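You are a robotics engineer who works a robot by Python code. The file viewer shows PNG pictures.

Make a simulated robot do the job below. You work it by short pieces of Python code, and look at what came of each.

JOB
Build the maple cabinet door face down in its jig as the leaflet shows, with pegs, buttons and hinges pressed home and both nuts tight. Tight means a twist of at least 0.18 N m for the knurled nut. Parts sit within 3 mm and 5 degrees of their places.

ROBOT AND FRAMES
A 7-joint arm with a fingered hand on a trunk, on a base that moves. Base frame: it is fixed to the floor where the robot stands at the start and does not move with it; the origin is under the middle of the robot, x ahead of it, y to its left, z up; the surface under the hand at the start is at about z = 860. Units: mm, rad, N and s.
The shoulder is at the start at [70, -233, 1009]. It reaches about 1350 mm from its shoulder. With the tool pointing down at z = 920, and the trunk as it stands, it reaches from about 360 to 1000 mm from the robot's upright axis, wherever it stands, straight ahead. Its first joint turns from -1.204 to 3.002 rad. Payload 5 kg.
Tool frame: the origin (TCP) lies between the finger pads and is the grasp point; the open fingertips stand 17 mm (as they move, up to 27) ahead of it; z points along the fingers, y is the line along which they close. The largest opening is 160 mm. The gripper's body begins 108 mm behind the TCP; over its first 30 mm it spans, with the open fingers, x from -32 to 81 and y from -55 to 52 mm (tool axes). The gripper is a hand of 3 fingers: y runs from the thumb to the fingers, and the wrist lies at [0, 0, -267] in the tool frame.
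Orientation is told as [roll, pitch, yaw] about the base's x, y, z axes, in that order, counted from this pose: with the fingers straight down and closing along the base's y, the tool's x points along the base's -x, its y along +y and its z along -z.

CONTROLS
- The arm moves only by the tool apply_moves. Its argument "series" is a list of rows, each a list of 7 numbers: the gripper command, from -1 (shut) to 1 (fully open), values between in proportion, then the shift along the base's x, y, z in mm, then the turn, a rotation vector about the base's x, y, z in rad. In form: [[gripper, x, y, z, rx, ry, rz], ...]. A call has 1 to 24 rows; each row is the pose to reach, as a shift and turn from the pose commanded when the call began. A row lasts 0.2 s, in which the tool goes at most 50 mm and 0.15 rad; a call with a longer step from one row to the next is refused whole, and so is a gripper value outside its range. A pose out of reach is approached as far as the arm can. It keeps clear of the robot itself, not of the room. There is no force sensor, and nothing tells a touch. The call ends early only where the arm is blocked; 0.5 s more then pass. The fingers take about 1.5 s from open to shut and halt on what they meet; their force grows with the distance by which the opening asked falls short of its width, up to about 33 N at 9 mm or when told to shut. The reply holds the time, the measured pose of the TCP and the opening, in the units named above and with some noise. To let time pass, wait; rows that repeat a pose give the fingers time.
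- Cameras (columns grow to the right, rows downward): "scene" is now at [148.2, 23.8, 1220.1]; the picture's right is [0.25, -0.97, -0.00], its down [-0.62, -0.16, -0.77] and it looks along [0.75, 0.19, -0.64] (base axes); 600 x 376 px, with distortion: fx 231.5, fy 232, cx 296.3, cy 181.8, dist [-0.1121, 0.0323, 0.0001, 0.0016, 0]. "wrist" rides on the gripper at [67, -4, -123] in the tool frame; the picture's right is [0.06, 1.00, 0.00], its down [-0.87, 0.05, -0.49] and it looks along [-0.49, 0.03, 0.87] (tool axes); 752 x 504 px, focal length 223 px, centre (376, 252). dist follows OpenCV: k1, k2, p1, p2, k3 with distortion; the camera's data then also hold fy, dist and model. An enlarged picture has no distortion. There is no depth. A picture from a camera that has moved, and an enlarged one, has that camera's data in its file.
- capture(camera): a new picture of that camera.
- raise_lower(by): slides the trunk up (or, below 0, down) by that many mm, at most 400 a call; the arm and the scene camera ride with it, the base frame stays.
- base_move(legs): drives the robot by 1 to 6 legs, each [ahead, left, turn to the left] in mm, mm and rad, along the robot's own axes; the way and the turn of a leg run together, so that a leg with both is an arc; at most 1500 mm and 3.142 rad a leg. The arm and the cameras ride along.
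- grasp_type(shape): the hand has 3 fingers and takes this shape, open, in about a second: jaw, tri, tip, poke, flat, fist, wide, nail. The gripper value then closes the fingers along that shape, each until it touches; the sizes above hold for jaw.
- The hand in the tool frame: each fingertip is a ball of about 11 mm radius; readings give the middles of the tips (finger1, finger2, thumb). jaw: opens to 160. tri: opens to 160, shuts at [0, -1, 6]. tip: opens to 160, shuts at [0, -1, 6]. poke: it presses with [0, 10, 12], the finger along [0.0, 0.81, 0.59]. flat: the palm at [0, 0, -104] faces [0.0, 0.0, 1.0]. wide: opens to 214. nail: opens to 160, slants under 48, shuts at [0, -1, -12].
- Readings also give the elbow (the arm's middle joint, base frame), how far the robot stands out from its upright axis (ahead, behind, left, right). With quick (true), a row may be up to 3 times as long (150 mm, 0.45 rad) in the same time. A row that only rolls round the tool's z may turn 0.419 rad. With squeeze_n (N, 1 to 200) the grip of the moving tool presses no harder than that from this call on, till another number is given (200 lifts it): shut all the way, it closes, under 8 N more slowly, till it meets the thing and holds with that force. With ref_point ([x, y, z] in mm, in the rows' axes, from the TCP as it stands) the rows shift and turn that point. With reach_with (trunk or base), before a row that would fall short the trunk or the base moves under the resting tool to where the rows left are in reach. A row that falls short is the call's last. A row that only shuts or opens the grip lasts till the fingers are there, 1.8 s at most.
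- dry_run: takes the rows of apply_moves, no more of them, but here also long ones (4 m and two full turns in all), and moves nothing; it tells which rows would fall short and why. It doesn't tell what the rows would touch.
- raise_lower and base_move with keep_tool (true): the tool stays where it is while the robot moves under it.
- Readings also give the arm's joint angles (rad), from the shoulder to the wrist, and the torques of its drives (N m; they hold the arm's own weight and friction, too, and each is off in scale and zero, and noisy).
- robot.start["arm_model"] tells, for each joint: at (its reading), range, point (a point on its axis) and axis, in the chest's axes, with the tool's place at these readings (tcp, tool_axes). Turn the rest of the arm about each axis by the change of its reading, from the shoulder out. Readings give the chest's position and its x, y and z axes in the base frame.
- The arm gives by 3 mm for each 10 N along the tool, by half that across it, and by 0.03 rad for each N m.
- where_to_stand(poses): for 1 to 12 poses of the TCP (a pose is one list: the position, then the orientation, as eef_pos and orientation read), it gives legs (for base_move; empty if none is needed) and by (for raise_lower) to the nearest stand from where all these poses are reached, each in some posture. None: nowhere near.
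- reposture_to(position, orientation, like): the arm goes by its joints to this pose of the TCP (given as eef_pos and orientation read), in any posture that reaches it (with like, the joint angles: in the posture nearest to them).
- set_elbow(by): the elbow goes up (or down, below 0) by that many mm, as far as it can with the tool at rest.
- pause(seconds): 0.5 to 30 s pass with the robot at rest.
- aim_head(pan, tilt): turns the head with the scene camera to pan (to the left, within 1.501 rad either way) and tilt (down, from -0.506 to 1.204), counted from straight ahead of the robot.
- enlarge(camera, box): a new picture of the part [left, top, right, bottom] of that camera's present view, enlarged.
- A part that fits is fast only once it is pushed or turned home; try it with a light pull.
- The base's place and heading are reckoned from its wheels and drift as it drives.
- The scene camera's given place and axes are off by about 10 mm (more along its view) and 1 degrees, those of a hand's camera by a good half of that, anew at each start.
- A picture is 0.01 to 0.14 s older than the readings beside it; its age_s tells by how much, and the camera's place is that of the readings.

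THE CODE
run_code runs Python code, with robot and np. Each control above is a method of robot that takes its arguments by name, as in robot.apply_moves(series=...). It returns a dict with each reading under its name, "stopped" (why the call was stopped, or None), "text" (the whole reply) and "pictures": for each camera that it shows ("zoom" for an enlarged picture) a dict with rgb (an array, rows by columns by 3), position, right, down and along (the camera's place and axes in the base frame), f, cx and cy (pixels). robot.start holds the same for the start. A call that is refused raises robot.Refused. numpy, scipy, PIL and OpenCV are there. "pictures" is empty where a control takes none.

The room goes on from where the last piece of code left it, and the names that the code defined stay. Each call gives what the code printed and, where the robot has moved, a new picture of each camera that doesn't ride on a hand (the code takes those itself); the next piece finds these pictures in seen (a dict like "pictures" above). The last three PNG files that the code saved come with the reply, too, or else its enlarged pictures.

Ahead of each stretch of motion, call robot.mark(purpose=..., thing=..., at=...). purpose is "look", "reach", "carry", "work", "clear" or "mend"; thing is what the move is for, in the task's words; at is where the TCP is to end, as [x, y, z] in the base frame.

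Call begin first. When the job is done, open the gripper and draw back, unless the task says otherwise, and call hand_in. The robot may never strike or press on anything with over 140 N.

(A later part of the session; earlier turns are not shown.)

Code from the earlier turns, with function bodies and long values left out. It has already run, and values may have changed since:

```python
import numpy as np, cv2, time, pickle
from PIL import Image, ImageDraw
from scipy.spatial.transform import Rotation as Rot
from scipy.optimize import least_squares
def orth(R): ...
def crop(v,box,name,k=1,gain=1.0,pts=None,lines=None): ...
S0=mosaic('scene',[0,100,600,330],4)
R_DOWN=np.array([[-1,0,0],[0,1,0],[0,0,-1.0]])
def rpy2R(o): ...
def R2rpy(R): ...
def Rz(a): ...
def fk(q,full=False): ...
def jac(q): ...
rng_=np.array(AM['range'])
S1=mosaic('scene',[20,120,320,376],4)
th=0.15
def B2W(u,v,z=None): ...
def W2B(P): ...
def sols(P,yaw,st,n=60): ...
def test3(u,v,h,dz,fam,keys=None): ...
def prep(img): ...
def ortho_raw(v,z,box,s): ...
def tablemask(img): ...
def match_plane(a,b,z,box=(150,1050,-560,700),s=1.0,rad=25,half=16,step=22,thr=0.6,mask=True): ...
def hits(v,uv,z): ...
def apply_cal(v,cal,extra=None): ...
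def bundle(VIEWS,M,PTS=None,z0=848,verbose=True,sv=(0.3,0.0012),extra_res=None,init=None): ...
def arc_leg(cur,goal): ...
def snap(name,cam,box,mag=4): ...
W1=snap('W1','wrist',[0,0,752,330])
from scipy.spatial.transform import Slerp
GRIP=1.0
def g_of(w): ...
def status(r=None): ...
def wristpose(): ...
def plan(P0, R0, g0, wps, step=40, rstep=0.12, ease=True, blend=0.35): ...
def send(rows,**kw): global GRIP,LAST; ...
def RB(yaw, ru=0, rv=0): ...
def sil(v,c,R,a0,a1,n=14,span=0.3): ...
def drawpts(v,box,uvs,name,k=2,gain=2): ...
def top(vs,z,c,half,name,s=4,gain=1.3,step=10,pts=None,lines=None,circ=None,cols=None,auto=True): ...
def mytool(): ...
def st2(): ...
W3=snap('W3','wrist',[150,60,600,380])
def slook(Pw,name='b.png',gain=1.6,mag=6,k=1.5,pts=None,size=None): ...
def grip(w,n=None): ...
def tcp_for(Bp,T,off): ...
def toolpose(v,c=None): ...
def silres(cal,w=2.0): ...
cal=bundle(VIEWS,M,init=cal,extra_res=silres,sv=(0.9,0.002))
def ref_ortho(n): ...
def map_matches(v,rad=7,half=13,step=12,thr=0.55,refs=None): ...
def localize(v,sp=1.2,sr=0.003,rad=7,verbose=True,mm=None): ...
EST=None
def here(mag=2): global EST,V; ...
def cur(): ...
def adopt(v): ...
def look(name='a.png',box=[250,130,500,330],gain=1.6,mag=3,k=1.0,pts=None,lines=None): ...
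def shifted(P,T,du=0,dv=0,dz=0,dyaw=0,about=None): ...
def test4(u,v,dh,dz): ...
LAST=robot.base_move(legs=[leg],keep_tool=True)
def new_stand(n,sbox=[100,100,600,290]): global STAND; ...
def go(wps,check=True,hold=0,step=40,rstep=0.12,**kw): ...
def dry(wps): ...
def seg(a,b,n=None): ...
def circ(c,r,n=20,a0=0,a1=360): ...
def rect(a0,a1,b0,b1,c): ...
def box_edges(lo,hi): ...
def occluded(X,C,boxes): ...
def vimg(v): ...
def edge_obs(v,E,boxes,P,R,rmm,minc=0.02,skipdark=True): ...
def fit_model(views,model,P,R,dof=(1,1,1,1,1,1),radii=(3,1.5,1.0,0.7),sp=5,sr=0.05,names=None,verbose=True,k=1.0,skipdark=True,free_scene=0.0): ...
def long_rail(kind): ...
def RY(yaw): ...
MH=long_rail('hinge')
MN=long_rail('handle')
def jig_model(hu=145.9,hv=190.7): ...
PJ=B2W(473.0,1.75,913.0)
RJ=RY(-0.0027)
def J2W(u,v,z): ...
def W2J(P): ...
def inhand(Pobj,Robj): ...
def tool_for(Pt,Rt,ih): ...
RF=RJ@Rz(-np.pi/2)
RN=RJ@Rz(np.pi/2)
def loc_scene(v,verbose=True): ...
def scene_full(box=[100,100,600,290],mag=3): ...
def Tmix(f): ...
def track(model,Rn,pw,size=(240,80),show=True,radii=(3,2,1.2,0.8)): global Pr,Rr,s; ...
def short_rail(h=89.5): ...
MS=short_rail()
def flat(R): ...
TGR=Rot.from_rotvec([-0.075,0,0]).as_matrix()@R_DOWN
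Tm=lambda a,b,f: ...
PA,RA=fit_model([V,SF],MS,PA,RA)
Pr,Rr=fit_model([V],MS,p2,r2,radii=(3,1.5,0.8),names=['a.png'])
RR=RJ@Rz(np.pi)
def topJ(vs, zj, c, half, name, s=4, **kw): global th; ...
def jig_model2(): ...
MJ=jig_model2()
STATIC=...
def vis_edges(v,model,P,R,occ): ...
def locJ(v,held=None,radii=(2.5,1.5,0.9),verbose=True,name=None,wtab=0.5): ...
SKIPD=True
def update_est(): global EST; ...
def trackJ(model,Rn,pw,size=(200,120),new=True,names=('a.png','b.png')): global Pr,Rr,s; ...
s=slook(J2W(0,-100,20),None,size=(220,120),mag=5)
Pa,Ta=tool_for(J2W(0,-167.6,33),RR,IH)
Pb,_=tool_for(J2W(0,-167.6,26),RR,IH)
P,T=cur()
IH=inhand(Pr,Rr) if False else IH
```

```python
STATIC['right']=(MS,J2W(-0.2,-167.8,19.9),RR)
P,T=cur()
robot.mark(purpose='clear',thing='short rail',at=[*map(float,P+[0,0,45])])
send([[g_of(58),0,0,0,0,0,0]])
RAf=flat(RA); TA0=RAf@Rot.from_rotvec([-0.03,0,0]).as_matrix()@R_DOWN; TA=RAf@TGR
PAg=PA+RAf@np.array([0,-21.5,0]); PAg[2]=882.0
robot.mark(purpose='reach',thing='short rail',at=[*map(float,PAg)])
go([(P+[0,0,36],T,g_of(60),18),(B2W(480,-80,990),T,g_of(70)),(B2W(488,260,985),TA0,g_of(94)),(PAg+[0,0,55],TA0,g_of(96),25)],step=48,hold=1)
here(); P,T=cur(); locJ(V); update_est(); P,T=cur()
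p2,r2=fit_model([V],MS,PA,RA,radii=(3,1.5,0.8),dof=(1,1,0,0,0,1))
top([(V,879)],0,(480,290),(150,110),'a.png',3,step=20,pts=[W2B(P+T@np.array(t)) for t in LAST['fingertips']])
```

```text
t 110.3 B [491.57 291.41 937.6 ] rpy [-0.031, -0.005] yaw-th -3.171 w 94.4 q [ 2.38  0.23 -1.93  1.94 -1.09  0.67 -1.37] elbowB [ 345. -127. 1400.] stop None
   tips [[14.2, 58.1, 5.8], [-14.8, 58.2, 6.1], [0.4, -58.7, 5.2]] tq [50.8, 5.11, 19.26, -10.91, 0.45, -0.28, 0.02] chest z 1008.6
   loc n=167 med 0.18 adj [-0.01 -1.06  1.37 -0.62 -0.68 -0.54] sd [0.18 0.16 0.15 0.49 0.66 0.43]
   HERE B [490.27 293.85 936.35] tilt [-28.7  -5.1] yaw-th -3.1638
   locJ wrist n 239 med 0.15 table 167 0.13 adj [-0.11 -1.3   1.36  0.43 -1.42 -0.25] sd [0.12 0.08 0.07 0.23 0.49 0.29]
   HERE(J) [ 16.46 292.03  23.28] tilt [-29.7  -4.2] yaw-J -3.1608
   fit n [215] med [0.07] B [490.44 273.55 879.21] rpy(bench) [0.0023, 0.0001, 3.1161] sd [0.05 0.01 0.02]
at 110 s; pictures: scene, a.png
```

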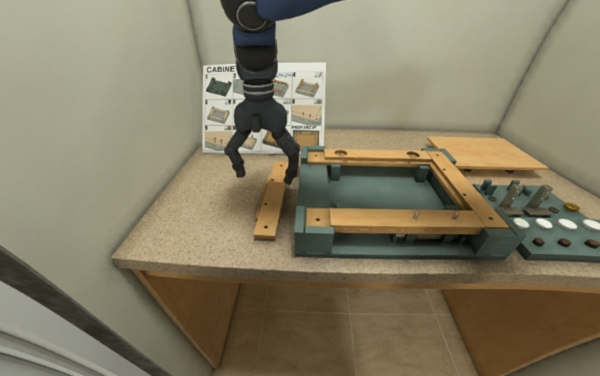

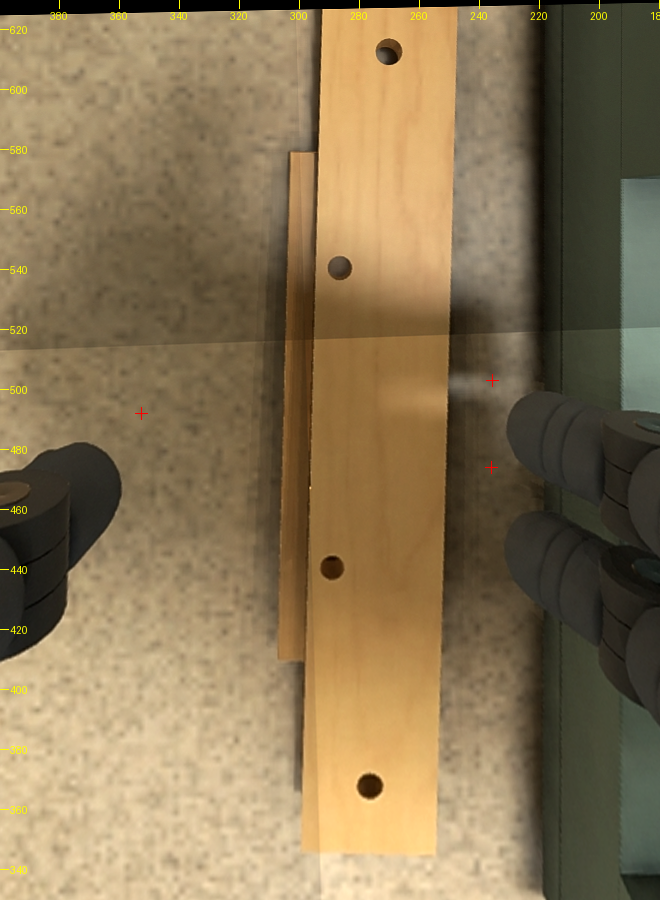

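```python
Pd=PA+RAf@np.array([0,-21.8,0]); Pd[2]=882.0
go([(Pd+[0,0,35],TA0,GRIP,12),(Pd,TA0,GRIP,11),(Pd+RAf@np.array([0,-26,0]),TA0,GRIP,8)],hold=1)
here(); P,T=cur()
p2,r2=fit_model([V],MS,PA+RAf@np.array([0,-23,0]),RA,radii=(5,3,1.5,0.8),dof=(1,1,0,0,0,1),sp=10)
R2=flat(r2); Pg=p2+R2@np.array([0,-2.5,0]); Pg[2]=883.0; Tg=R2@TGR
go([((P+Pg)/2,Tm(T,Tg,0.5),g_of(84),6),(Pg,Tg,g_of(62),6)],hold=1)
send([[-1,0,0,0,0,0,0]],squeeze_n=12); status(); time.sleep(3)
here(); P,T=cur()
print([W2B(P+T@np.array(t)) for t in LAST['fingertips']])
Pr,Rr=fit_model([V],MS,p2,r2,radii=(4,2,1.2,0.8),names=['a.png'])
```

```text
t 112.6 B [492.54 319.28 882.8 ] rpy [-0.033, 0.005] yaw-th -3.179 w 95.0 q [ 2.31  0.18 -1.94  1.95 -1.05  0.58 -1.31] elbowB [ 372.  -99. 1375.] stop None
   tips [[14.2, 58.1, 5.8], [-14.8, 58.2, 6.1], [0.4, -58.7, 5.2]] tq [53.46, 6.42, 20.56, -10.16, 0.52, -0.32, 0.07] chest z 1008.2
   loc n=103 med 0.19 adj [ 0.05  0.36 -0.29 -0.93 -1.07 -0.6 ] sd [0.18 0.21 0.17 0.6  0.81 0.6 ]
   HERE B [491.8  321.64 883.06] tilt [-29.1   2.8] yaw-th -3.1722
   fit n [179] med [0.07] B [491.43 296.41 879.21] rpy(bench) [0.0023, 0.0002, 3.1051] sd [0.04 0.02 0.02]
t 114.3 B [491.32 297.11 883.1 ] rpy [-0.075, -0.001] yaw-th -3.185 w 61.1 q [ 2.3   0.25 -1.94  1.99 -1.03  0.55 -1.31] elbowB [ 373. -136. 1366.] stop None
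   tips [[15.3, 39.8, 5.9], [-14.9, 42.8, 6.3], [0.5, -41.9, 4.2]] tq [52.79, 4.35, 19.98, -10.51, 0.32, -0.28, -0.04] chest z 1008.2
t 115.6 B [491.29 296.92 883.3 ] rpy [-0.078, 0.0] yaw-th -3.186 w 41.2 q [ 2.3   0.25 -1.94  1.99 -1.03  0.55 -1.31] elbowB [ 373. -136. 1366.] stop None
   tips [[15.3, 32.5, 5.9], [-14.8, 32.5, 6.3], [0.3, -30.9, 4.3]] tq [52.51, 3.79, 20.31, -9.64, 0.57, -0.26, 0.01] chest z 1008.1
   loc n=104 med 0.12 adj [-0.82 -0.1  -0.51 -0.7  -3.39  0.04] sd [0.18 0.21 0.16 0.58 0.76 0.62]
   HERE B [491.2  298.59 884.06] tilt [-74.1   1. ] yaw-th -3.1792
[array([505.29, 266.06, 875.79]), array([475.21, 267.22, 875.36]), array([492.67, 329.69, 882.06])]
   fit n [149] med [0.05] B [491.29 297.68 879.45] rpy(bench) [0.0064, 0.0022, 3.1087] sd [0.05 0.02 0.09 0.29 0.08 0.02]
at 116 s; pictures: scene, a.png
```

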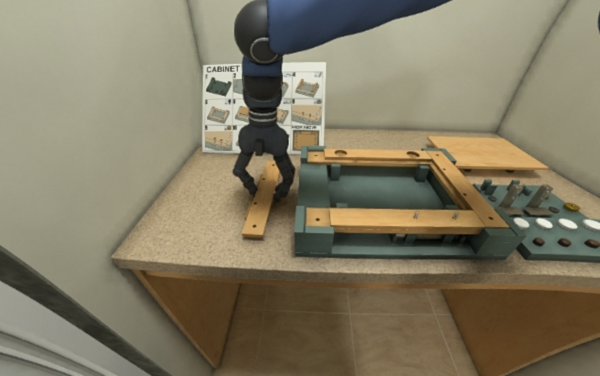

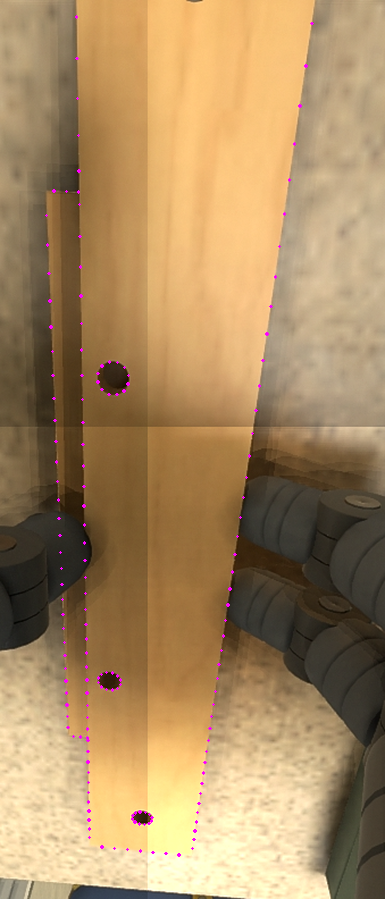

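```python
IH=inhand(Pr,Rr)
RLf=RJ.copy()
Pp,Tp=tool_for(J2W(0,167.5,37),RLf,IH); print(W2B(Pp))
robot.mark(purpose='carry',thing='short rail',at=[*map(float,Pp-[0,0,17])])
go([(P+B2W(0,1,8),T,-1,4),(P+B2W(0,4,34),T,-1,12)])
assert 38<LAST['width']<47
wps=[(B2W(490,300,965),T,-1,22)]
for f,(u,v_,z) in zip((0.2,0.45,0.7,0.9),((488,285,980),(484,250,982),(479,212,980),(475,180,974))):
    wps.append((*tool_for(B2W(u,v_,z-4),RY((np.pi-0.03)*(1-f)),IH),-1))
wps+=[(Pp+[0,0,10],Tp,-1,22),(Pp,Tp,-1,8)]
go(wps,hold=2,rstep=0.145)
trackJ(MS,RLf,J2W(0,100,20),size=(200,130))
```

```text
[473.57 168.38 954.62]
t 117.3 B [490.77 301.55 915.7 ] rpy [-0.077, -0.001] yaw-th -3.186 w 39.7 q [ 2.34  0.24 -1.92  1.97 -1.04  0.61 -1.32] elbowB [ 358. -132. 1386.] stop None
   tips [[14.9, 32.1, 5.7], [-14.9, 32.1, 6.5], [0.3, -30.9, 4.3]] tq [52.09, 3.86, 20.21, -11.94, 0.44, -0.26, -0.1] chest z 1008.8
t 123.3 B [474.53 163.32 954.3 ] rpy [-0.076, 0.003] yaw-th -0.015 w 39.6 q [ 2.45  0.37 -1.97  2.06 -1.23  0.7   1.62] elbowB [ 306. -202. 1414.] stop None
   tips [[14.9, 32.1, 5.7], [-14.9, 32.1, 6.5], [0.3, -30.9, 4.3]] tq [48.32, -0.37, 19.18, -12.34, 0.1, -0.22, -0.02] chest z 1008.5
   loc n=212 med 0.08 adj [ 0.01 -0.61  0.51 -0.19 -1.09  0.35] sd [0.13 0.14 0.11 0.25 0.34 0.27]
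   HERE B [475.53 167.25 955.08] tilt [-73.7   4.1] yaw-th -0.0064
   locJ wrist n 520 med 0.14 table 212 0.09 adj [ 0.14 -1.02  0.56  0.29 -0.91  0.76] sd [0.06 0.09 0.06 0.17 0.25 0.2 ]
   HERE(J) [  2.14 165.17  42.12] tilt [-73.2   4.2] yaw-J -0.0033
   locJ scene n 514 med 0.17 table 0 0.00 adj [ 0.54 -0.7   0.23 -0.13  0.76 -0.37] sd [0.14 0.26 0.29 0.43 0.41 0.36]
   fit n [149, 165] med [0.05, 0.11] B [475.46 167.51 950.28] rpy(bench) [0.0067, 0.0128, -0.0046] sd [0.05 0.02 0.06 0.22 0.04 0.02]
in tool [0.13 1.24 4.53] -> [0.11 0.94 4.78] jig [  2.01 165.76  37.28] [ 6.72 12.79 -1.9 ] | scene only [  2.79 165.86  37.46] [ 6.77  5.29 -1.57]
at 123 s; pictures: scene, a.png, b.png
```

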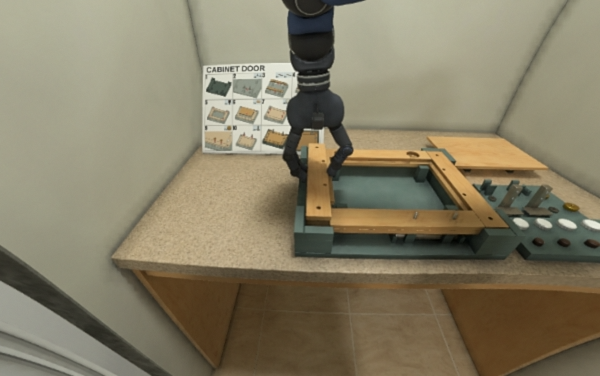

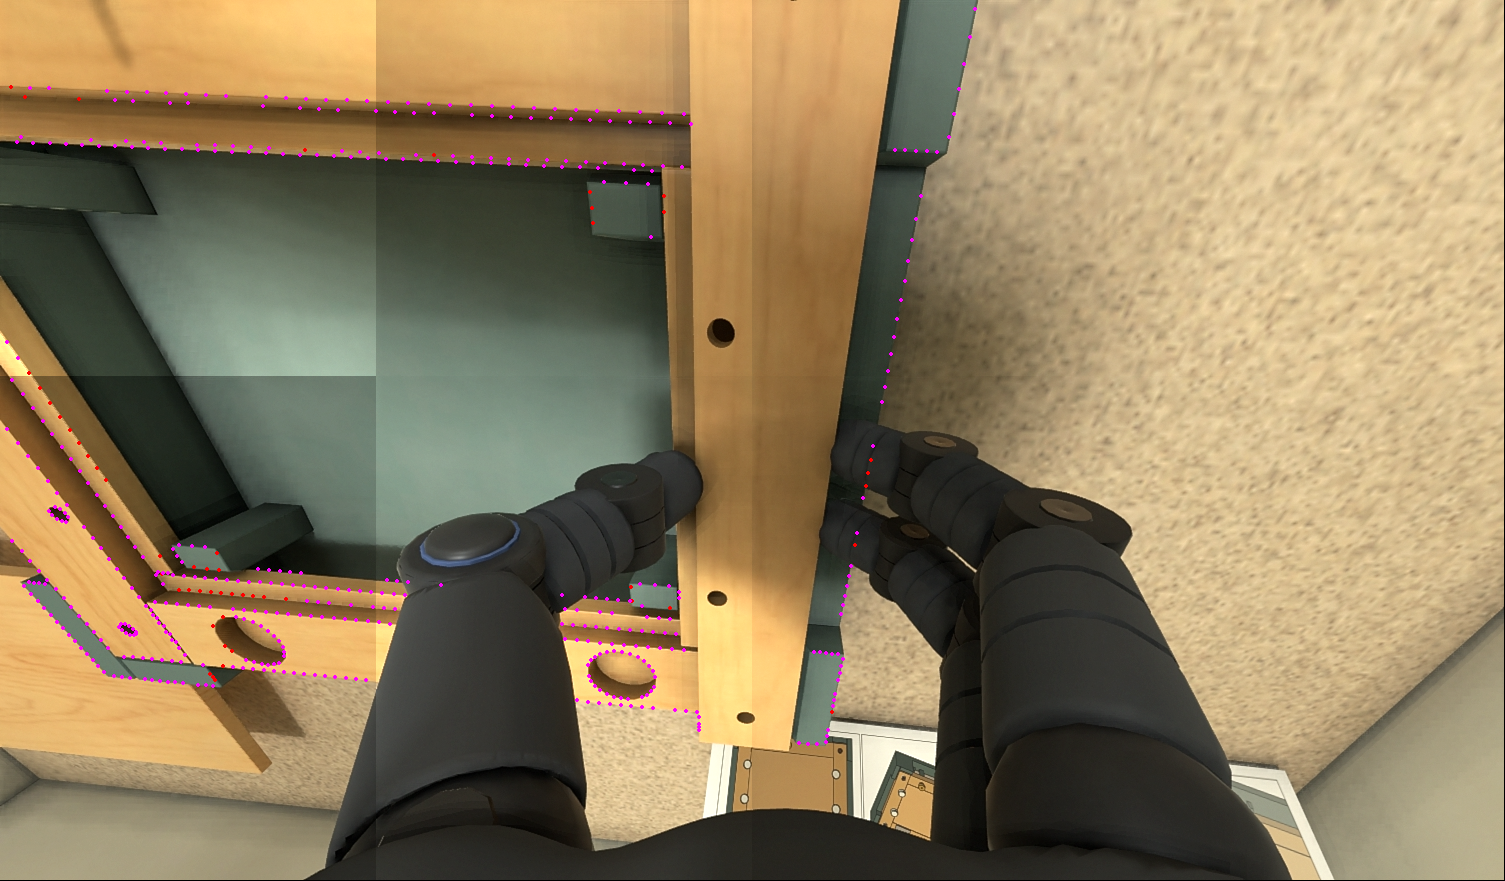

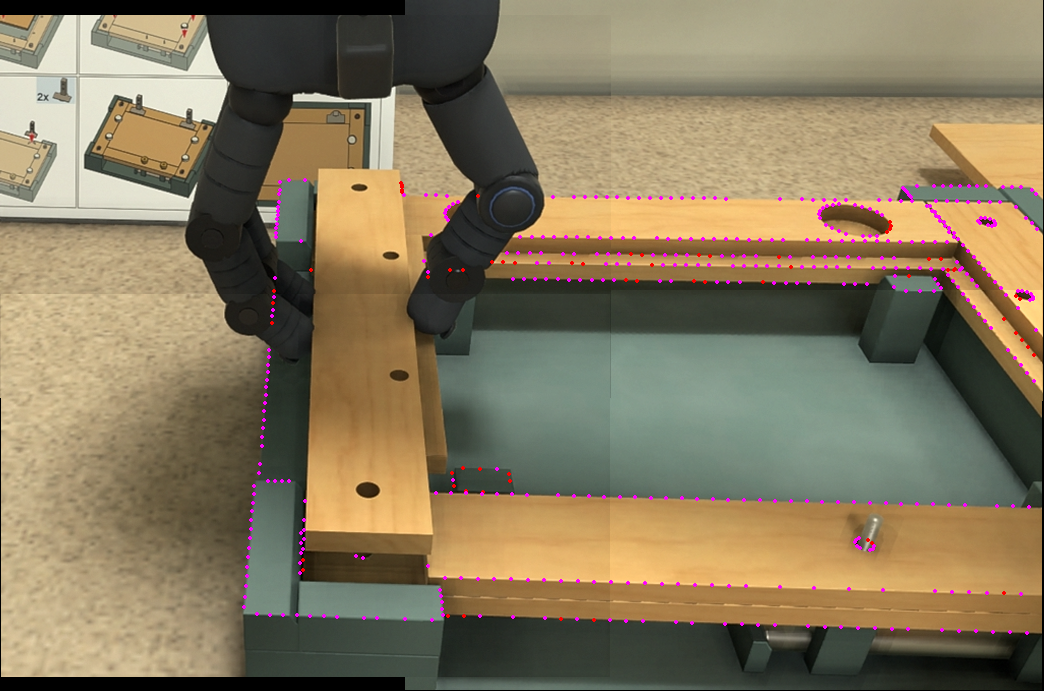

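```python
IH=inhand(Pr,Rr)
Pa,Ta=tool_for(J2W(0.3,167.6,32.5),RLf,IH)
go([(Pa,Ta,-1,2)],rstep=0.006)
trackJ(MS,RLf,J2W(0,100,20),size=(200,130),names=(None,None))
e=W2J(Pr)-[0,167.8,0]
if abs(e[0])<1.6 and abs(e[1])<1.6:
    IH=inhand(Pr,Rr)
    Pa,Ta=tool_for(J2W(0,167.8,30.5),RLf,IH); Pb,_=tool_for(J2W(0,167.8,25),RLf,IH)
    go([(Pa,Ta,-1,1),(Pb,Ta,-1,2)],rstep=0.005)
    trackJ(MS,RLf,J2W(0,100,20),size=(200,130),names=(None,'b.png'))
```

```text
t 124.6 B [472.81 164.59 950.8 ] rpy [-0.082, -0.012] yaw-th -0.014 w 39.6 q [ 2.45  0.37 -1.97  2.07 -1.23  0.68  1.64] elbowB [ 305. -203. 1412.] stop None
   tips [[14.9, 32.1, 5.7], [-14.9, 32.1, 6.5], [0.3, -30.9, 4.3]] tq [48.19, -0.76, 19.38, -12.65, 0.05, -0.23, -0.09] chest z 1008.5
   loc n=201 med 0.08 adj [-0.37 -1.02  0.41 -0.62 -0.13 -0.81] sd [0.15 0.15 0.14 0.3  0.41 0.3 ]
   HERE B [473.53 168.27 950.56] tilt [-79.5 -12.9] yaw-th -0.0070
   locJ wrist n 513 med 0.14 table 201 0.10 adj [-0.11 -1.53  0.62 -0.2   0.48 -0.19] sd [0.06 0.09 0.06 0.16 0.25 0.2 ]
   HERE(J) [  0.2  166.09  37.72] tilt [-79.  -12.3] yaw-J -0.0037
   locJ scene n 517 med 0.19 table 0 0.00 adj [ 0.43 -0.86  0.36 -0.08  0.86 -0.13] sd [0.14 0.27 0.29 0.41 0.41 0.38]
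   fit n [149, 163] med [0.05, 0.12] B [473.57 168.4  945.86] rpy(bench) [-0.0006, -0.0041, -0.0051] sd [0.06 0.02 0.06 0.23 0.04 0.02]
in tool [0.11 0.94 4.78] -> [0.15 0.94 4.8 ] jig [  0.12 166.65  32.86] [-0.61 -4.1  -2.45] | scene only [  0.22 166.72  32.72] [ 0.4  -4.29 -2.78]
t 126.3 B [472.08 167.84 943.2 ] rpy [-0.08, -0.013] yaw-th -0.011 w 39.0 q [ 2.44  0.36 -1.98  2.08 -1.21  0.67  1.65] elbowB [ 310. -201. 1408.] stop None
   tips [[14.8, 31.7, 6.5], [-14.9, 32.1, 6.5], [0.3, -30.9, 4.3]] tq [48.6, 0.22, 18.98, -11.8, 0.13, -0.31, 0.03] chest z 1009.1
   loc n=175 med 0.07 adj [-0.48 -1.05 -0.05 -1.12  0.5  -0.33] sd [0.16 0.16 0.16 0.32 0.47 0.34]
   HERE B [473.69 169.71 942.62] tilt [-79.7 -11.7] yaw-th -0.0053
   locJ wrist n 511 med 0.16 table 175 0.07 adj [-0.43 -1.4  -0.1  -0.59  0.41  0.  ] sd [0.06 0.09 0.07 0.15 0.27 0.2 ]
   HERE(J) [  0.26 167.69  29.57] tilt [-79.2 -11.9] yaw-J -0.0022
   locJ scene n 517 med 0.17 table 0 0.00 adj [ 0.59 -0.95  0.4   0.13  0.88 -0.09] sd [0.13 0.24 0.28 0.38 0.38 0.33]
   fit n [147, 152] med [0.05, 0.11] B [473.56 169.98 937.6 ] rpy(bench) [-0.0065, -0.0245, -0.0016] sd [0.08 0.02 0.08 0.24 0.05 0.02]
in tool [0.15 0.94 4.8 ] -> [0.21 0.93 4.91] jig [  0.1  168.23  24.6 ] [ -6.52 -24.53   1.05] | scene only [ -2.47 168.22  24.75] [-1.31 -3.51 -0.31]
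at 126 s; pictures: scene, b.png
```

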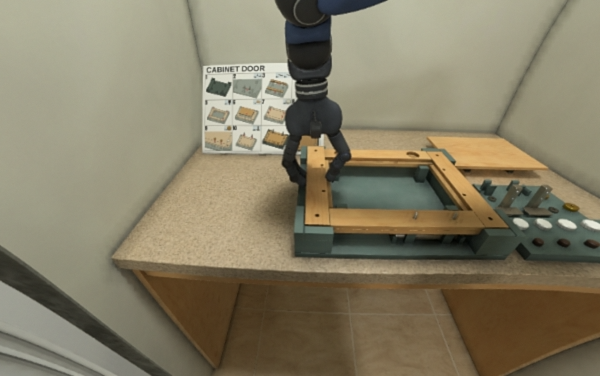

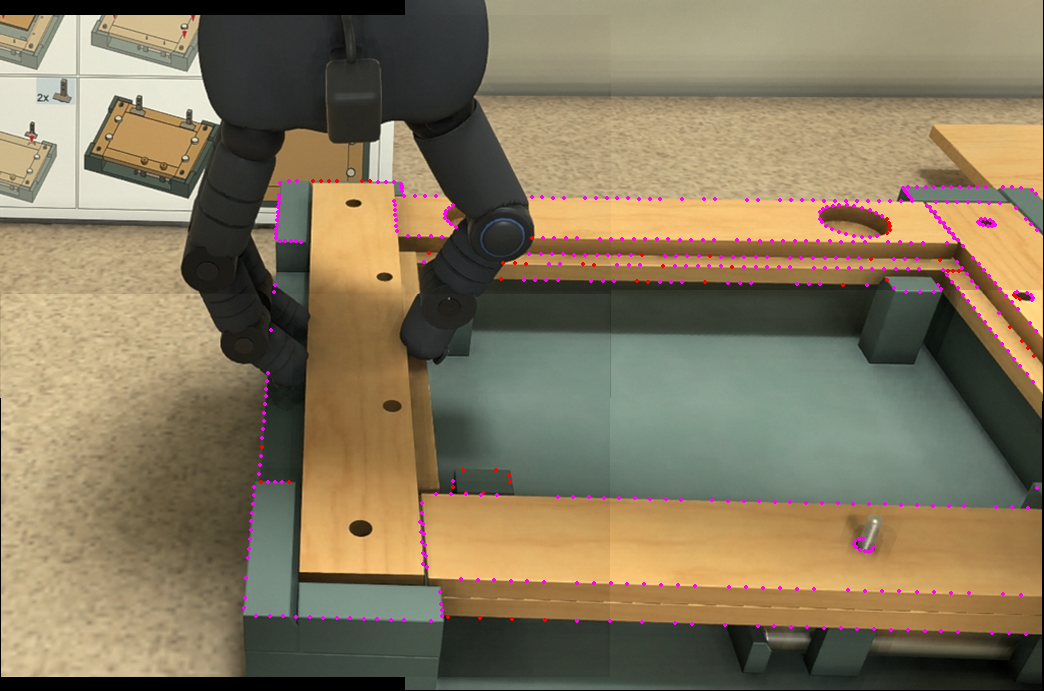

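```python
P,T=cur()
go([(P+B2W(-0.3,-0.3,-5.2),T,-1,1.5)])
trackJ(MS,RLf,J2W(0,100,20),size=(200,130),names=(None,'b.png'))
Pr,Rr=fit_model([V,s],MS,Pr,Rr,radii=(2,1.2,0.8),sr=0.1,names=['a.png','c.png']); print(W2J(Pr))
```

```text
t 127.6 B [471.59 166.6  937.8 ] rpy [-0.08, -0.011] yaw-th -0.011 w 38.9 q [ 2.44  0.36 -1.98  2.08 -1.21  0.66  1.65] elbowB [ 310. -200. 1407.] stop None
   tips [[14.8, 31.7, 6.5], [-14.9, 32.5, 6.3], [0.3, -30.9, 4.3]] tq [47.47, -1.13, 20.41, -12.02, 0.55, -0.11, 0.01] chest z 1009.1
   loc n=160 med 0.08 adj [-0.18 -0.25 -0.17  1.42  0.65 -1.34] sd [0.17 0.16 0.17 0.32 0.51 0.36]
   HERE B [473.64 169.95 938.05] tilt [-79.8 -11. ] yaw-th -0.0060
   locJ wrist n 493 med 0.16 table 160 0.07 adj [-0.11 -0.7  -0.22  2.09  0.57 -0.84] sd [0.06 0.09 0.07 0.16 0.29 0.2 ]
   HERE(J) [  0.22 167.87  25.  ] tilt [-79.2 -11.2] yaw-J -0.0028
   locJ scene n 517 med 0.18 table 0 0.00 adj [ 0.56 -0.88  0.4  -0.27  1.02  0.14] sd [0.13 0.25 0.3  0.36 0.39 0.36]
   fit n [143, 170] med [0.06, 0.1] B [473.68 169.83 933.08] rpy(bench) [-0.0003, 0.0011, -0.0026] sd [0.07 0.02 0.08 0.26 0.05 0.02]
in tool [0.15 0.94 4.8 ] -> [0.05 0.6  4.89] jig [  0.23 168.08  20.08] [-0.32  1.1   0.14] | scene only [  0.42 168.09  20.19] [-1.46 -2.81  0.42]
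   fit n [139, 166] med [0.05, 0.1] B [473.65 169.83 933.12] rpy(bench) [-0.0002, 0.0012, -0.0026] sd [0.08 0.02 0.08 0.26 0.05 0.02]
[  0.2  168.08  20.12]
at 128 s; pictures: scene, b.png, a.png, c.png
```

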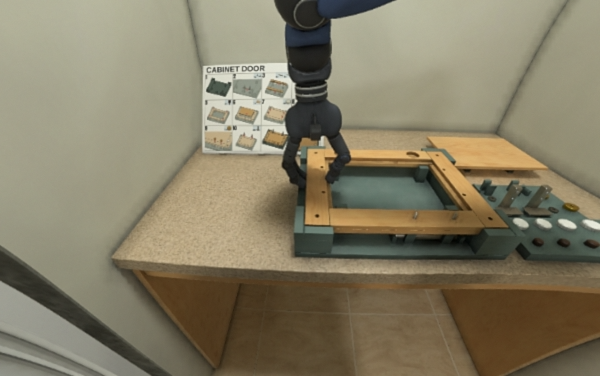

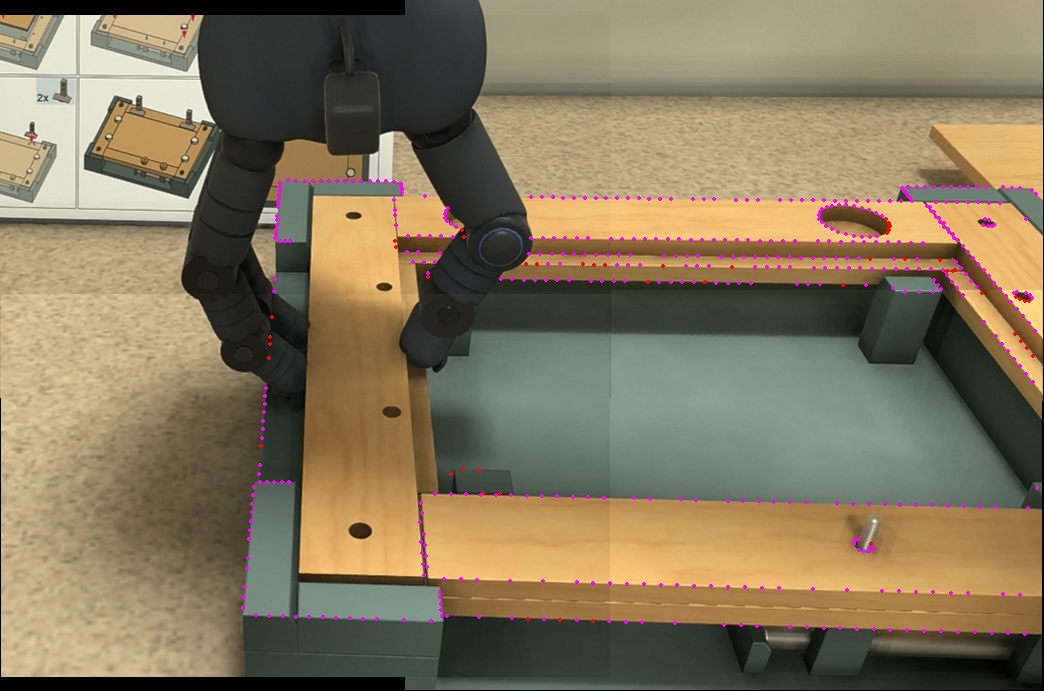

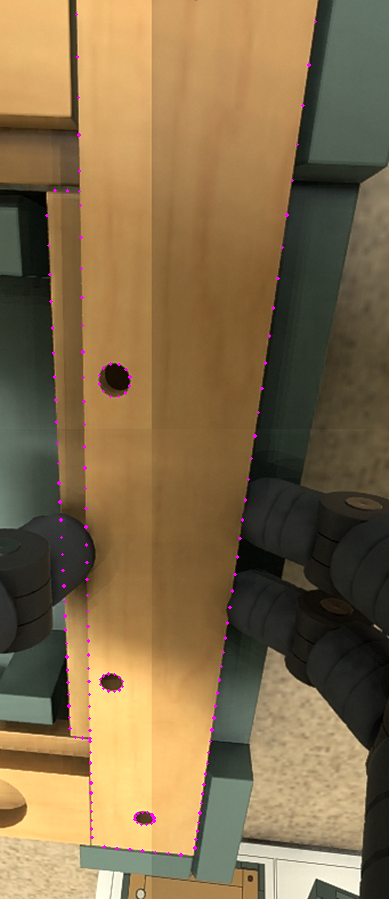

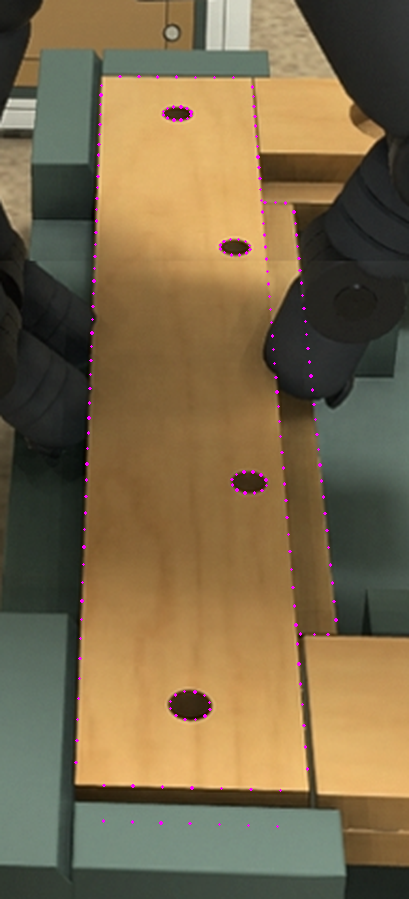

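```python
STATIC['left']=(MS,J2W(0.2,168.08,20.0),RLf)
print(LAST['text'])
def simpath(q,poses_c,W=np.ones(7),k=0.0,qref=None,n=12):
    # differential IK through chest-frame poses
    lo,hi=rng_[:,0]+0.005,rng_[:,1]-0.005; q=q.copy(); out=[]
    for (P1,T1) in poses_c:
        P0,T0=fk(q); T0=orth(T0); sl=Slerp([0,1],Rot.from_matrix([T0,T1]))
        for f in np.linspace(0,1,n+1)[1:].tolist()+[1,1]:
            P=P0+(P1-P0)*f;T=sl([f])[0].as_matrix()
            p,t,axs,pts=fk(q,True); e=np.concatenate([(P-p)/300,Rot.from_matrix(T@orth(t).T).as_rotvec()]); J=np.vstack([np.cross(axs,p-pts).T/300,axs.T]); w=W.copy()
            for _ in range(3):
                Ji=(w[:,None]*J.T)@np.linalg.inv((J*w)@J.T+1e-5*np.eye(6)); g=k*((qref if qref is not None else rng_.mean(1))-q)*(w>0); dq=Ji@e+g-Ji@(J@g)
                bad=((q+dq<lo)&(dq<0)|(q+dq>hi)&(dq>0))&(w>0)
                if not bad.any(): break
                w[bad]=0
            q=np.clip(q+dq,lo,hi)
        out.append((q.copy(),np.linalg.norm(fk(q)[0]-P1),fk(q,True)[3][3]))
    return out
logs=[[2.46,0.5,-2.23,1.81,-1.31,0.76,2.69],[2.41,-0.13,-1.98,1.63,-0.97,0.79,1.84],[2.42,-0.19,-2.01,1.61,-0.98,0.82,1.83],[2.72,0.74,-2.08,2.41,-1.19,0.7,0.04],[2.63,0.77,-2.04,2.46,-1.21,0.62,0.08],[2.41,0.1,-1.97,1.91,-0.91,0.65,-1.18],[2.4,0.1,-1.91,1.98,-0.9,0.62,-1.07],[2.69,0.94,-2.33,2.11,-1.39,0.65,-2.14],[2.38,0.23,-1.93,1.94,-1.09,0.67,-1.37],[2.45,0.37,-1.97,2.06,-1.23,0.7,1.62]]
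logs=np.array(logs)
for i in range(len(logs)-1):
    P1,T1=fk(logs[i+1]); o=simpath(logs[i],[(P1,orth(T1))]); print(logs[i+1][:6],o[0][0][:6])
```

```text
clock: 127.6
eef_pos: [441.4, 235.2, 937.8]
orientation: [-0.08, -0.011, 0.139]
width: 38.9
shape: jaw
fingertips: [[14.8, 31.7, 6.5], [-14.9, 32.5, 6.3], [0.3, -30.9, 4.3]]
joint angles: [2.435, 0.363, -1.979, 2.08, -1.21, 0.658, 1.653]
joint torques: [47.47, -1.13, 20.41, -12.02, 0.55, -0.11, 0.01]
elbow: [336.1, -151.9, 1407.3]
joints allow a turn about the tool's z of: [1.396, -4.712]
trunk travel left (down, up): [-399.0, 541.0]
robot x, y, heading: [-144.5, 183.1, 0.146]
stands out: [643.0, 280.0, 280.0, 491.0]
chest position: [-141.8, 179.7, 1009.1]
chest axes: [[0.9892, 0.1466, -0.0038], [-0.1466, 0.9892, 0.0027], [0.0042, -0.0022, 1.0]]
head pan, tilt: [0.052, 0.621]
[ 2.41 -0.13 -1.98  1.63 -0.97  0.79] [ 2.42 -0.13 -1.99  1.63 -0.95  0.8 ]
[ 2.42 -0.19 -2.01  1.61 -0.98  0.82] [ 2.41 -0.19 -2.    1.61 -0.99  0.82]
[ 2.72  0.74 -2.08  2.41 -1.19  0.7 ] [ 2.93  0.62 -2.37  2.41 -0.92  0.71]
[ 2.63  0.77 -2.04  2.46 -1.21  0.62] [ 2.67  0.75 -2.1   2.46 -1.16  0.62]
[ 2.41  0.1  -1.97  1.91 -0.91  0.65] [ 2.4   0.1  -1.96  1.91 -0.92  0.65]
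[ 2.4   0.1  -1.91  1.98 -0.9   0.62] [ 2.4   0.1  -1.91  1.98 -0.9   0.62]
[ 2.69  0.94 -2.33  2.11 -1.39  0.65] [ 2.77  0.89 -2.46  2.12 -1.29  0.68]
[ 2.38  0.23 -1.93  1.94 -1.09  0.67] [ 2.39  0.23 -1.94  1.94 -1.08  0.67]
[ 2.45  0.37 -1.97  2.06 -1.23  0.7 ] [ 2.3   0.41 -1.77  2.04 -1.44  0.64]
at 128 s; pictures: none, as the robot has not moved
```

```python
SEQ=[('peg4',(335,-435,885)),('nr',(350,-166,945)),('peg1',(335,-280,885)),('nl',(350,169,945)),('nut2',(452,-462,875)),('fl',(596,169,945)),('flUp',(596,169,1010)),('panel',(697,-374,905)),('panelUp',(697,-374,990)),('mid',(473,2,950)),('btn4',(382,-438,885)),('nut',(350,-14,950)),('hl',(596,102,1020))]
def test5(u,v,dh,dz,k=0.03):
    h=th+dh;o=B2W(u,v,0); ps=[(Rz(-h)@(B2W(*p)-o)-np.array([5,0,1007+dz]),rpy2R([0,0,-dh])) for n,p in SEQ]
    q=np.array([2.45,0.35,-2.1,1.9,-1.15,0.7,1.0]); out=simpath(q,[ps[9]]+ps,k=k,qref=np.array([2.3,0.5,-1.9,1.8,-0.7,0.6,1.0]))[1:]
    print((u,v,dh,dz),' '.join('%s:%d%s'%(n,W2B(Rz(h)@(el+[5,0,1007+dz])+o)[1],'' if e<2 else '(!%d)'%e) for (n,p),(q,e,el) in zip(SEQ,out)))
    return out
o=test5(-100,140,-0.5,0)
for st in [(-100,230,-0.5,0),(-80,240,-0.65,0),(-60,240,-0.75,0),(-60,240,-0.75,-80),(-40,250,-0.85,0),(-20,250,-0.95,0),(-60,260,-0.7,-50)]: o=test5(*st)
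print(np.array([a[0] for a in o]))
```

```text
(-100, 140, -0.5, 0) peg4:-542 nr:-443 peg1:-505 nl:-219 nut2:-500 fl:-130 flUp:-110 panel:-327 panelUp:-294 mid:-304 btn4:-521 nut:-355 hl:-147
(-100, 230, -0.5, 0) peg4:-460 nr:-385 peg1:-438 nl:-200 nut2:-423 fl:-108 flUp:-87 panel:-265 panelUp:-233 mid:-291 btn4:-463 nut:-330 hl:-123
(-80, 240, -0.65, 0) peg4:-420 nr:-350 peg1:-400 nl:-184 nut2:-386 fl:-88 flUp:-64 panel:-232 panelUp:-197 mid:-285 btn4:-439 nut:-315 hl:-103
(-60, 240, -0.75, 0) peg4:-401 nr:-333 peg1:-382 nl:-176 nut2:-370 fl:-79 flUp:-55 panel:-220 panelUp:-189(!2) mid:-270 btn4:-416 nut:-298 hl:-91
(-60, 240, -0.75, -80) peg4:-367 nr:-301 peg1:-350 nl:-167 nut2:-335 fl:-52 flUp:-17 panel:-195(!2) panelUp:-174(!12) mid:-242 btn4:-384 nut:-276 hl:-50
(-40, 250, -0.85, 0) peg4:-371 nr:-306 peg1:-353 nl:-163 nut2:-343 fl:-67 flUp:-43 panel:-199 panelUp:-171(!31) mid:-219 btn4:-362 nut:-259 hl:-68
(-20, 250, -0.95, 0) peg4:-350 nr:-286 peg1:-333 nl:-152 nut2:-325 fl:-58 flUp:-33 panel:-181 panelUp:-156(!2) mid:-237 btn4:-364 nut:-260 hl:-63
(-60, 260, -0.7, -50) peg4:-375 nr:-311 peg1:-359 nl:-172 nut2:-344 fl:-68 flUp:-37 panel:-199 panelUp:-179(!8) mid:-257 btn4:-395 nut:-286 hl:-72
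[[ 2.51  0.56 -2.44  1.8  -1.14  0.68  0.34]
 [ 2.58  0.44 -2.09  2.07 -1.09  0.77  0.88]
 [ 2.53  0.53 -2.25  2.04 -1.11  0.66  0.68]
 [ 2.56  0.09 -1.65  2.13 -0.92  0.81  1.58]
 [ 2.39  0.35 -2.49  1.52 -1.05  0.79  0.31]
 [ 2.46 -0.22 -1.85  1.52 -1.07  0.88  1.15]
 [ 2.55 -0.23 -1.88  1.45 -1.08  1.01  1.09]
 [ 2.16 -0.13 -2.55  0.82 -1.21  1.13  0.15]
 [ 2.2  -0.16 -2.55  0.71 -1.39  1.18 -0.03]
 [ 2.37  0.15 -1.76  1.85 -1.27  0.74  1.04]
 [ 2.39  0.54 -2.29  1.68 -1.27  0.65  0.29]
 [ 2.51  0.33 -1.8   2.15 -1.11  0.78  1.2 ]
 [ 2.54 -0.16 -1.94  1.46 -1.11  1.01  0.99]]
at 128 s; pictures: none, as the robot has not moved
```

```python
def cyl(r,h,n=24,top_r=None,ch=0):
    E=[circ((0,0,0),top_r or r,n)]
    return np.vstack(E),[]
crop(S1,[1030,530,1110,600],'a.png',9,gain=2.2)
top([(W3,888),(W1,888),(S0,888),(S1,888),(W3,879),(W1,879),(S0,879),(S1,879)],0,(358,-280),(50,25),'b.png',7,cols=4,step=10)
crop(S0,[1960,640,2320,900],'c.png',3.5,gain=1.6)
```

```text
at 128 s; pictures: a.png, b.png, c.png
```

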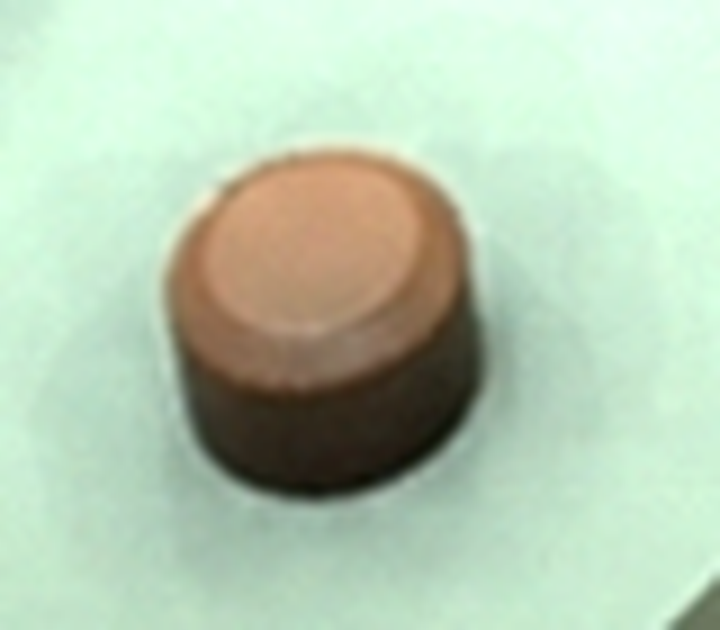

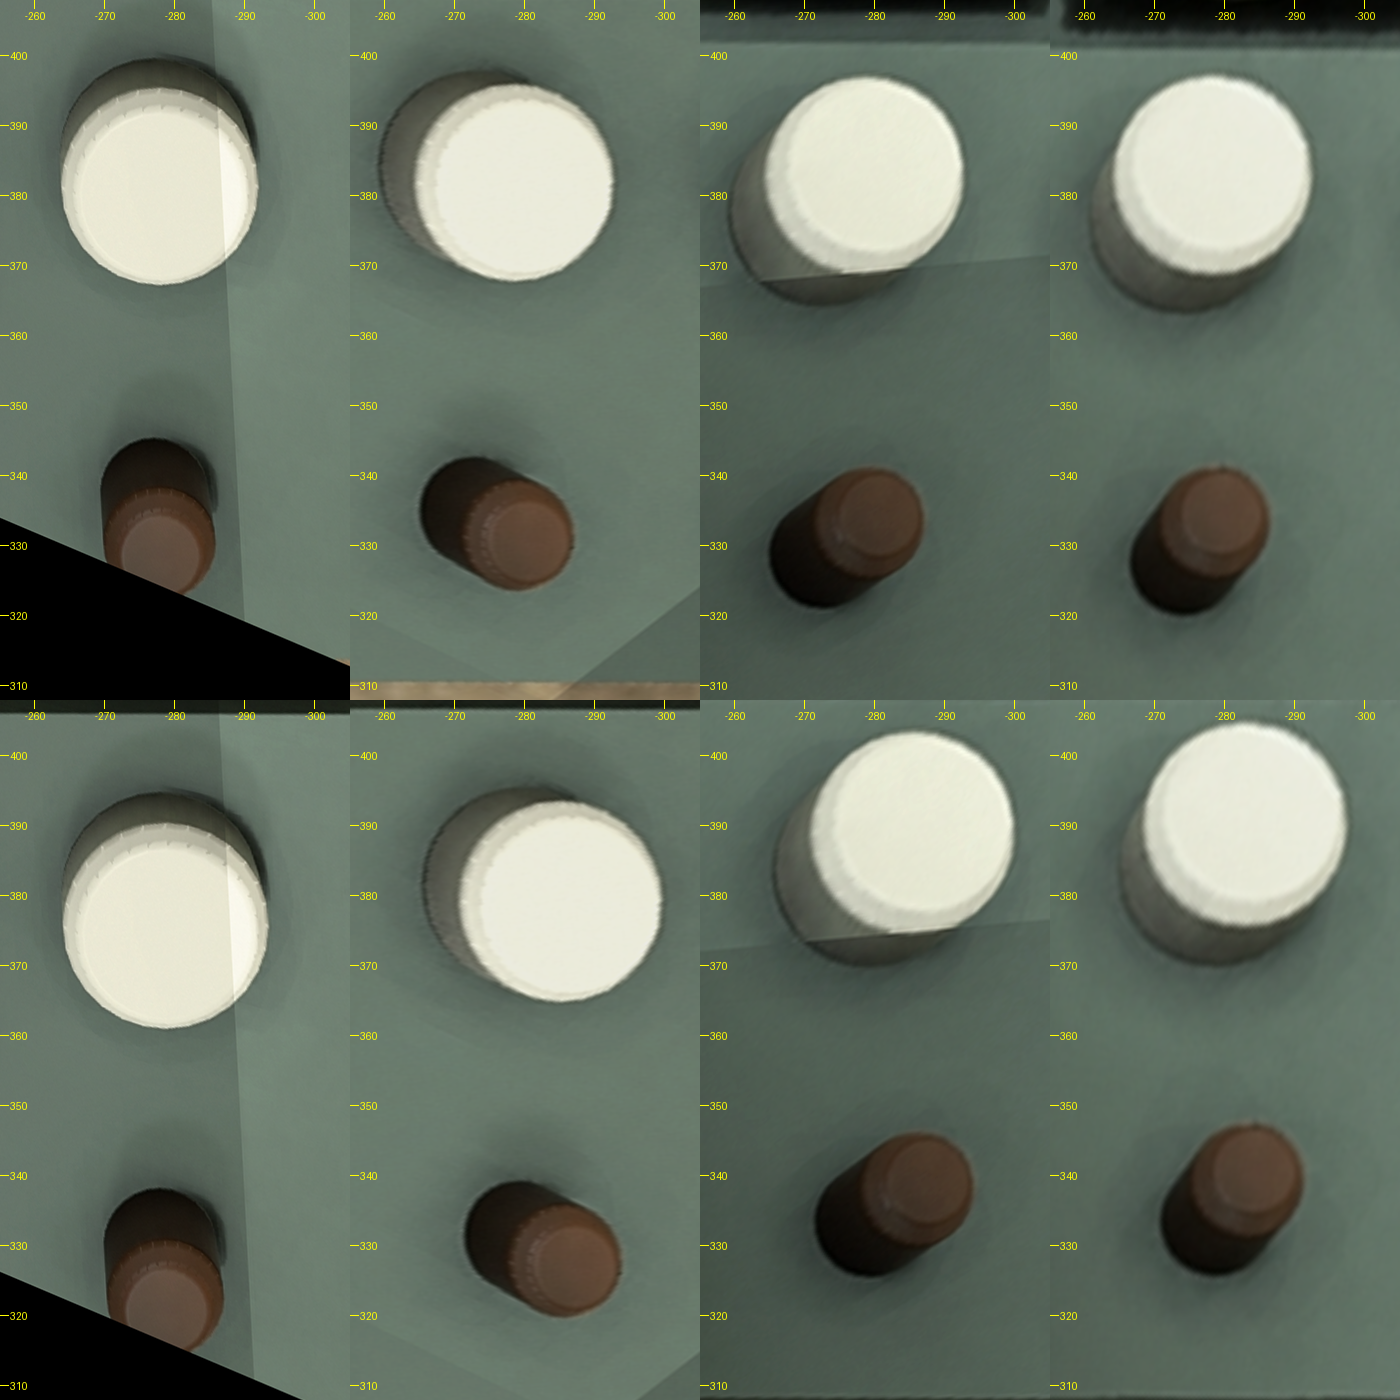

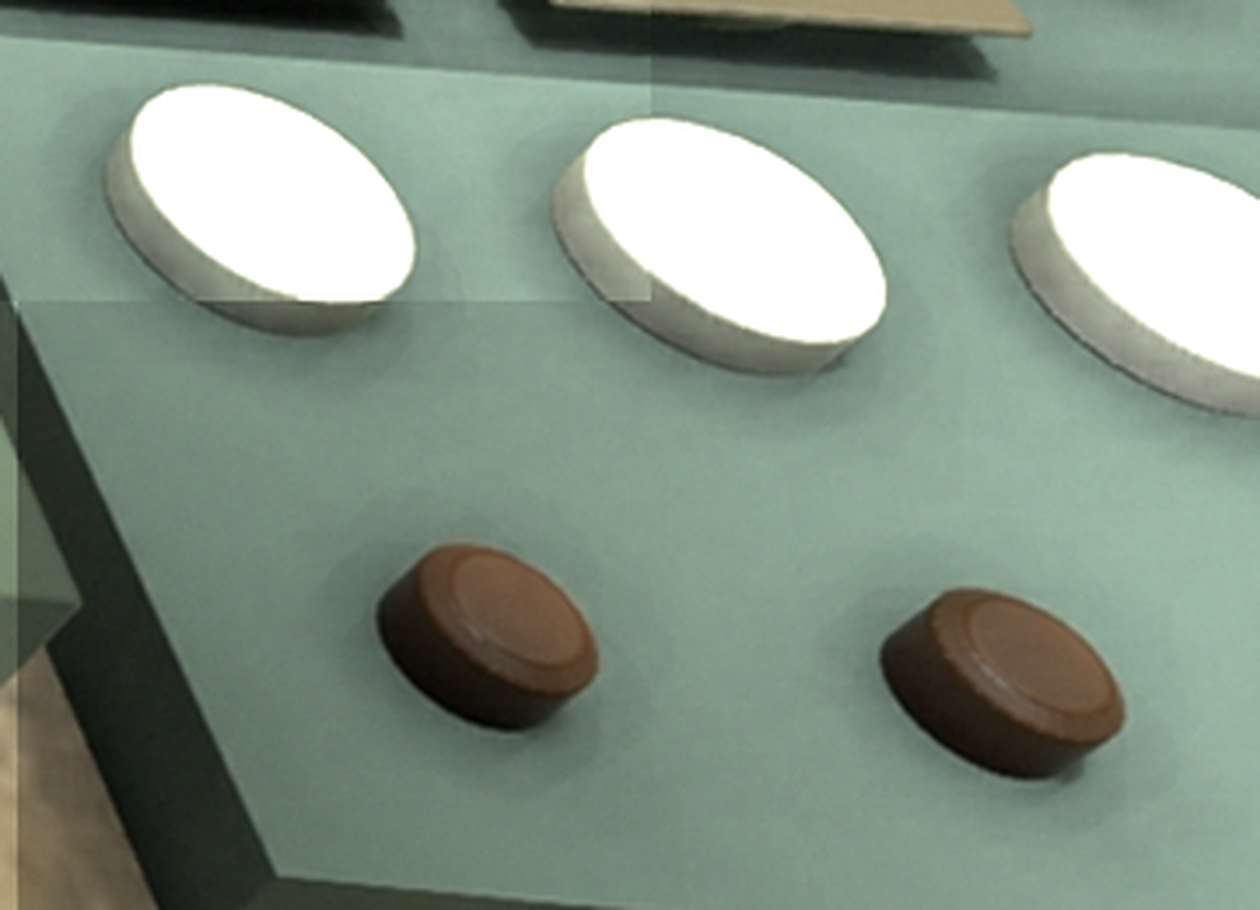

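```python
P,T=cur()
robot.mark(purpose='clear',thing='short rail',at=[*map(float,P+[0,0,50])])
send([[g_of(58),0,0,0,0,0,0]])
go([(P+[0,0,36],T,g_of(62),18),(B2W(478,150,1020),RB(0.5),g_of(90))],rstep=0.14)
robot.mark(purpose='reach',thing='peg',at=[*map(float,B2W(332,-278,882))])
STC=[*B2W(-55,240),th-0.65]
leg=arc_leg(np.array(LAST['robot x, y, heading']),STC); print(leg)
LAST=robot.base_move(legs=[leg]); status(); print(LAST['stands out'],LAST['robot x, y, heading'])
LAST=robot.grasp_type(shape='nail'); GRIP=1.0; status()
S7,W7=new_stand(3,[60,100,480,300])
here(); locJ(V,name='a.png'); update_est()
```

```text
t 130.6 B [ 477.29  147.43 1020.5 ] rpy [-0.004, 0.002] yaw-th 0.494 w 90.3 q [ 2.55  0.43 -2.01  2.02 -1.21  0.79  1.03] elbowB [ 256. -233. 1437.] stop None
   tips [[15.7, 55.1, 7.1], [-14.2, 55.6, 7.0], [-0.1, -57.9, 5.1]] tq [43.82, -3.04, 18.38, -12.71, 0.19, -0.16, 0.04] chest z 1008.1
[46.105250977035006, 55.78506538828396, -0.646]
t 132.8 B [ 378.53 -170.78 1018.8 ] rpy [-0.003, 0.002] yaw-th -0.168 w 90.5 q [ 2.55  0.43 -2.01  2.02 -1.21  0.79  1.04] elbowB [ -31. -336. 1435.] stop None
   tips [[14.6, 56.4, 7.4], [-14.2, 55.6, 7.0], [-0.1, -57.9, 5.1]] tq [44.5, -3.62, 17.9, -13.33, 0.2, -0.11, -0.01] chest z 1008.4
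[653.0, 280.0, 280.0, 530.0] [-90.8, 224.4, -0.522]
t 133.7 B [ 378.68 -169.8  1019.1 ] rpy [-0.005, 0.002] yaw-th -0.169 w 159.5 q [ 2.55  0.43 -2.01  2.02 -1.21  0.79  1.04] elbowB [ -32. -338. 1437.] stop None
   tips [[15.4, 89.7, 7.1], [-14.0, 88.7, 7.2], [0.5, -89.6, 5.7]] tq [44.56, -3.22, 17.88, -13.09, 0.28, -0.21, -0.08] chest z 1008.4
scene 109 [-1.44 -4.22 -5.94] 0.13428334630132355
wrist 182 [-3.2  -2.38 -5.41] 0.25694500862524805
   loc n=415 med 0.24 adj [-0.51  0.37  0.16  0.94  1.02  0.58] sd [0.09 0.12 0.07 0.15 0.19 0.15]
   HERE B [ 379.46 -171.58 1019.58] tilt [-2.2  1.2] yaw-th -0.1660
   locJ wrist n 865 med 0.20 table 415 0.22 adj [ 0.1   0.66  0.19  0.67  1.68 -0.06] sd [0.08 0.08 0.06 0.14 0.24 0.2 ]
   HERE(J) [ -92.52 -173.45  106.55] tilt [-2.5  1.8] yaw-J -0.1640
at 134 s; pictures: scene, a.png
```

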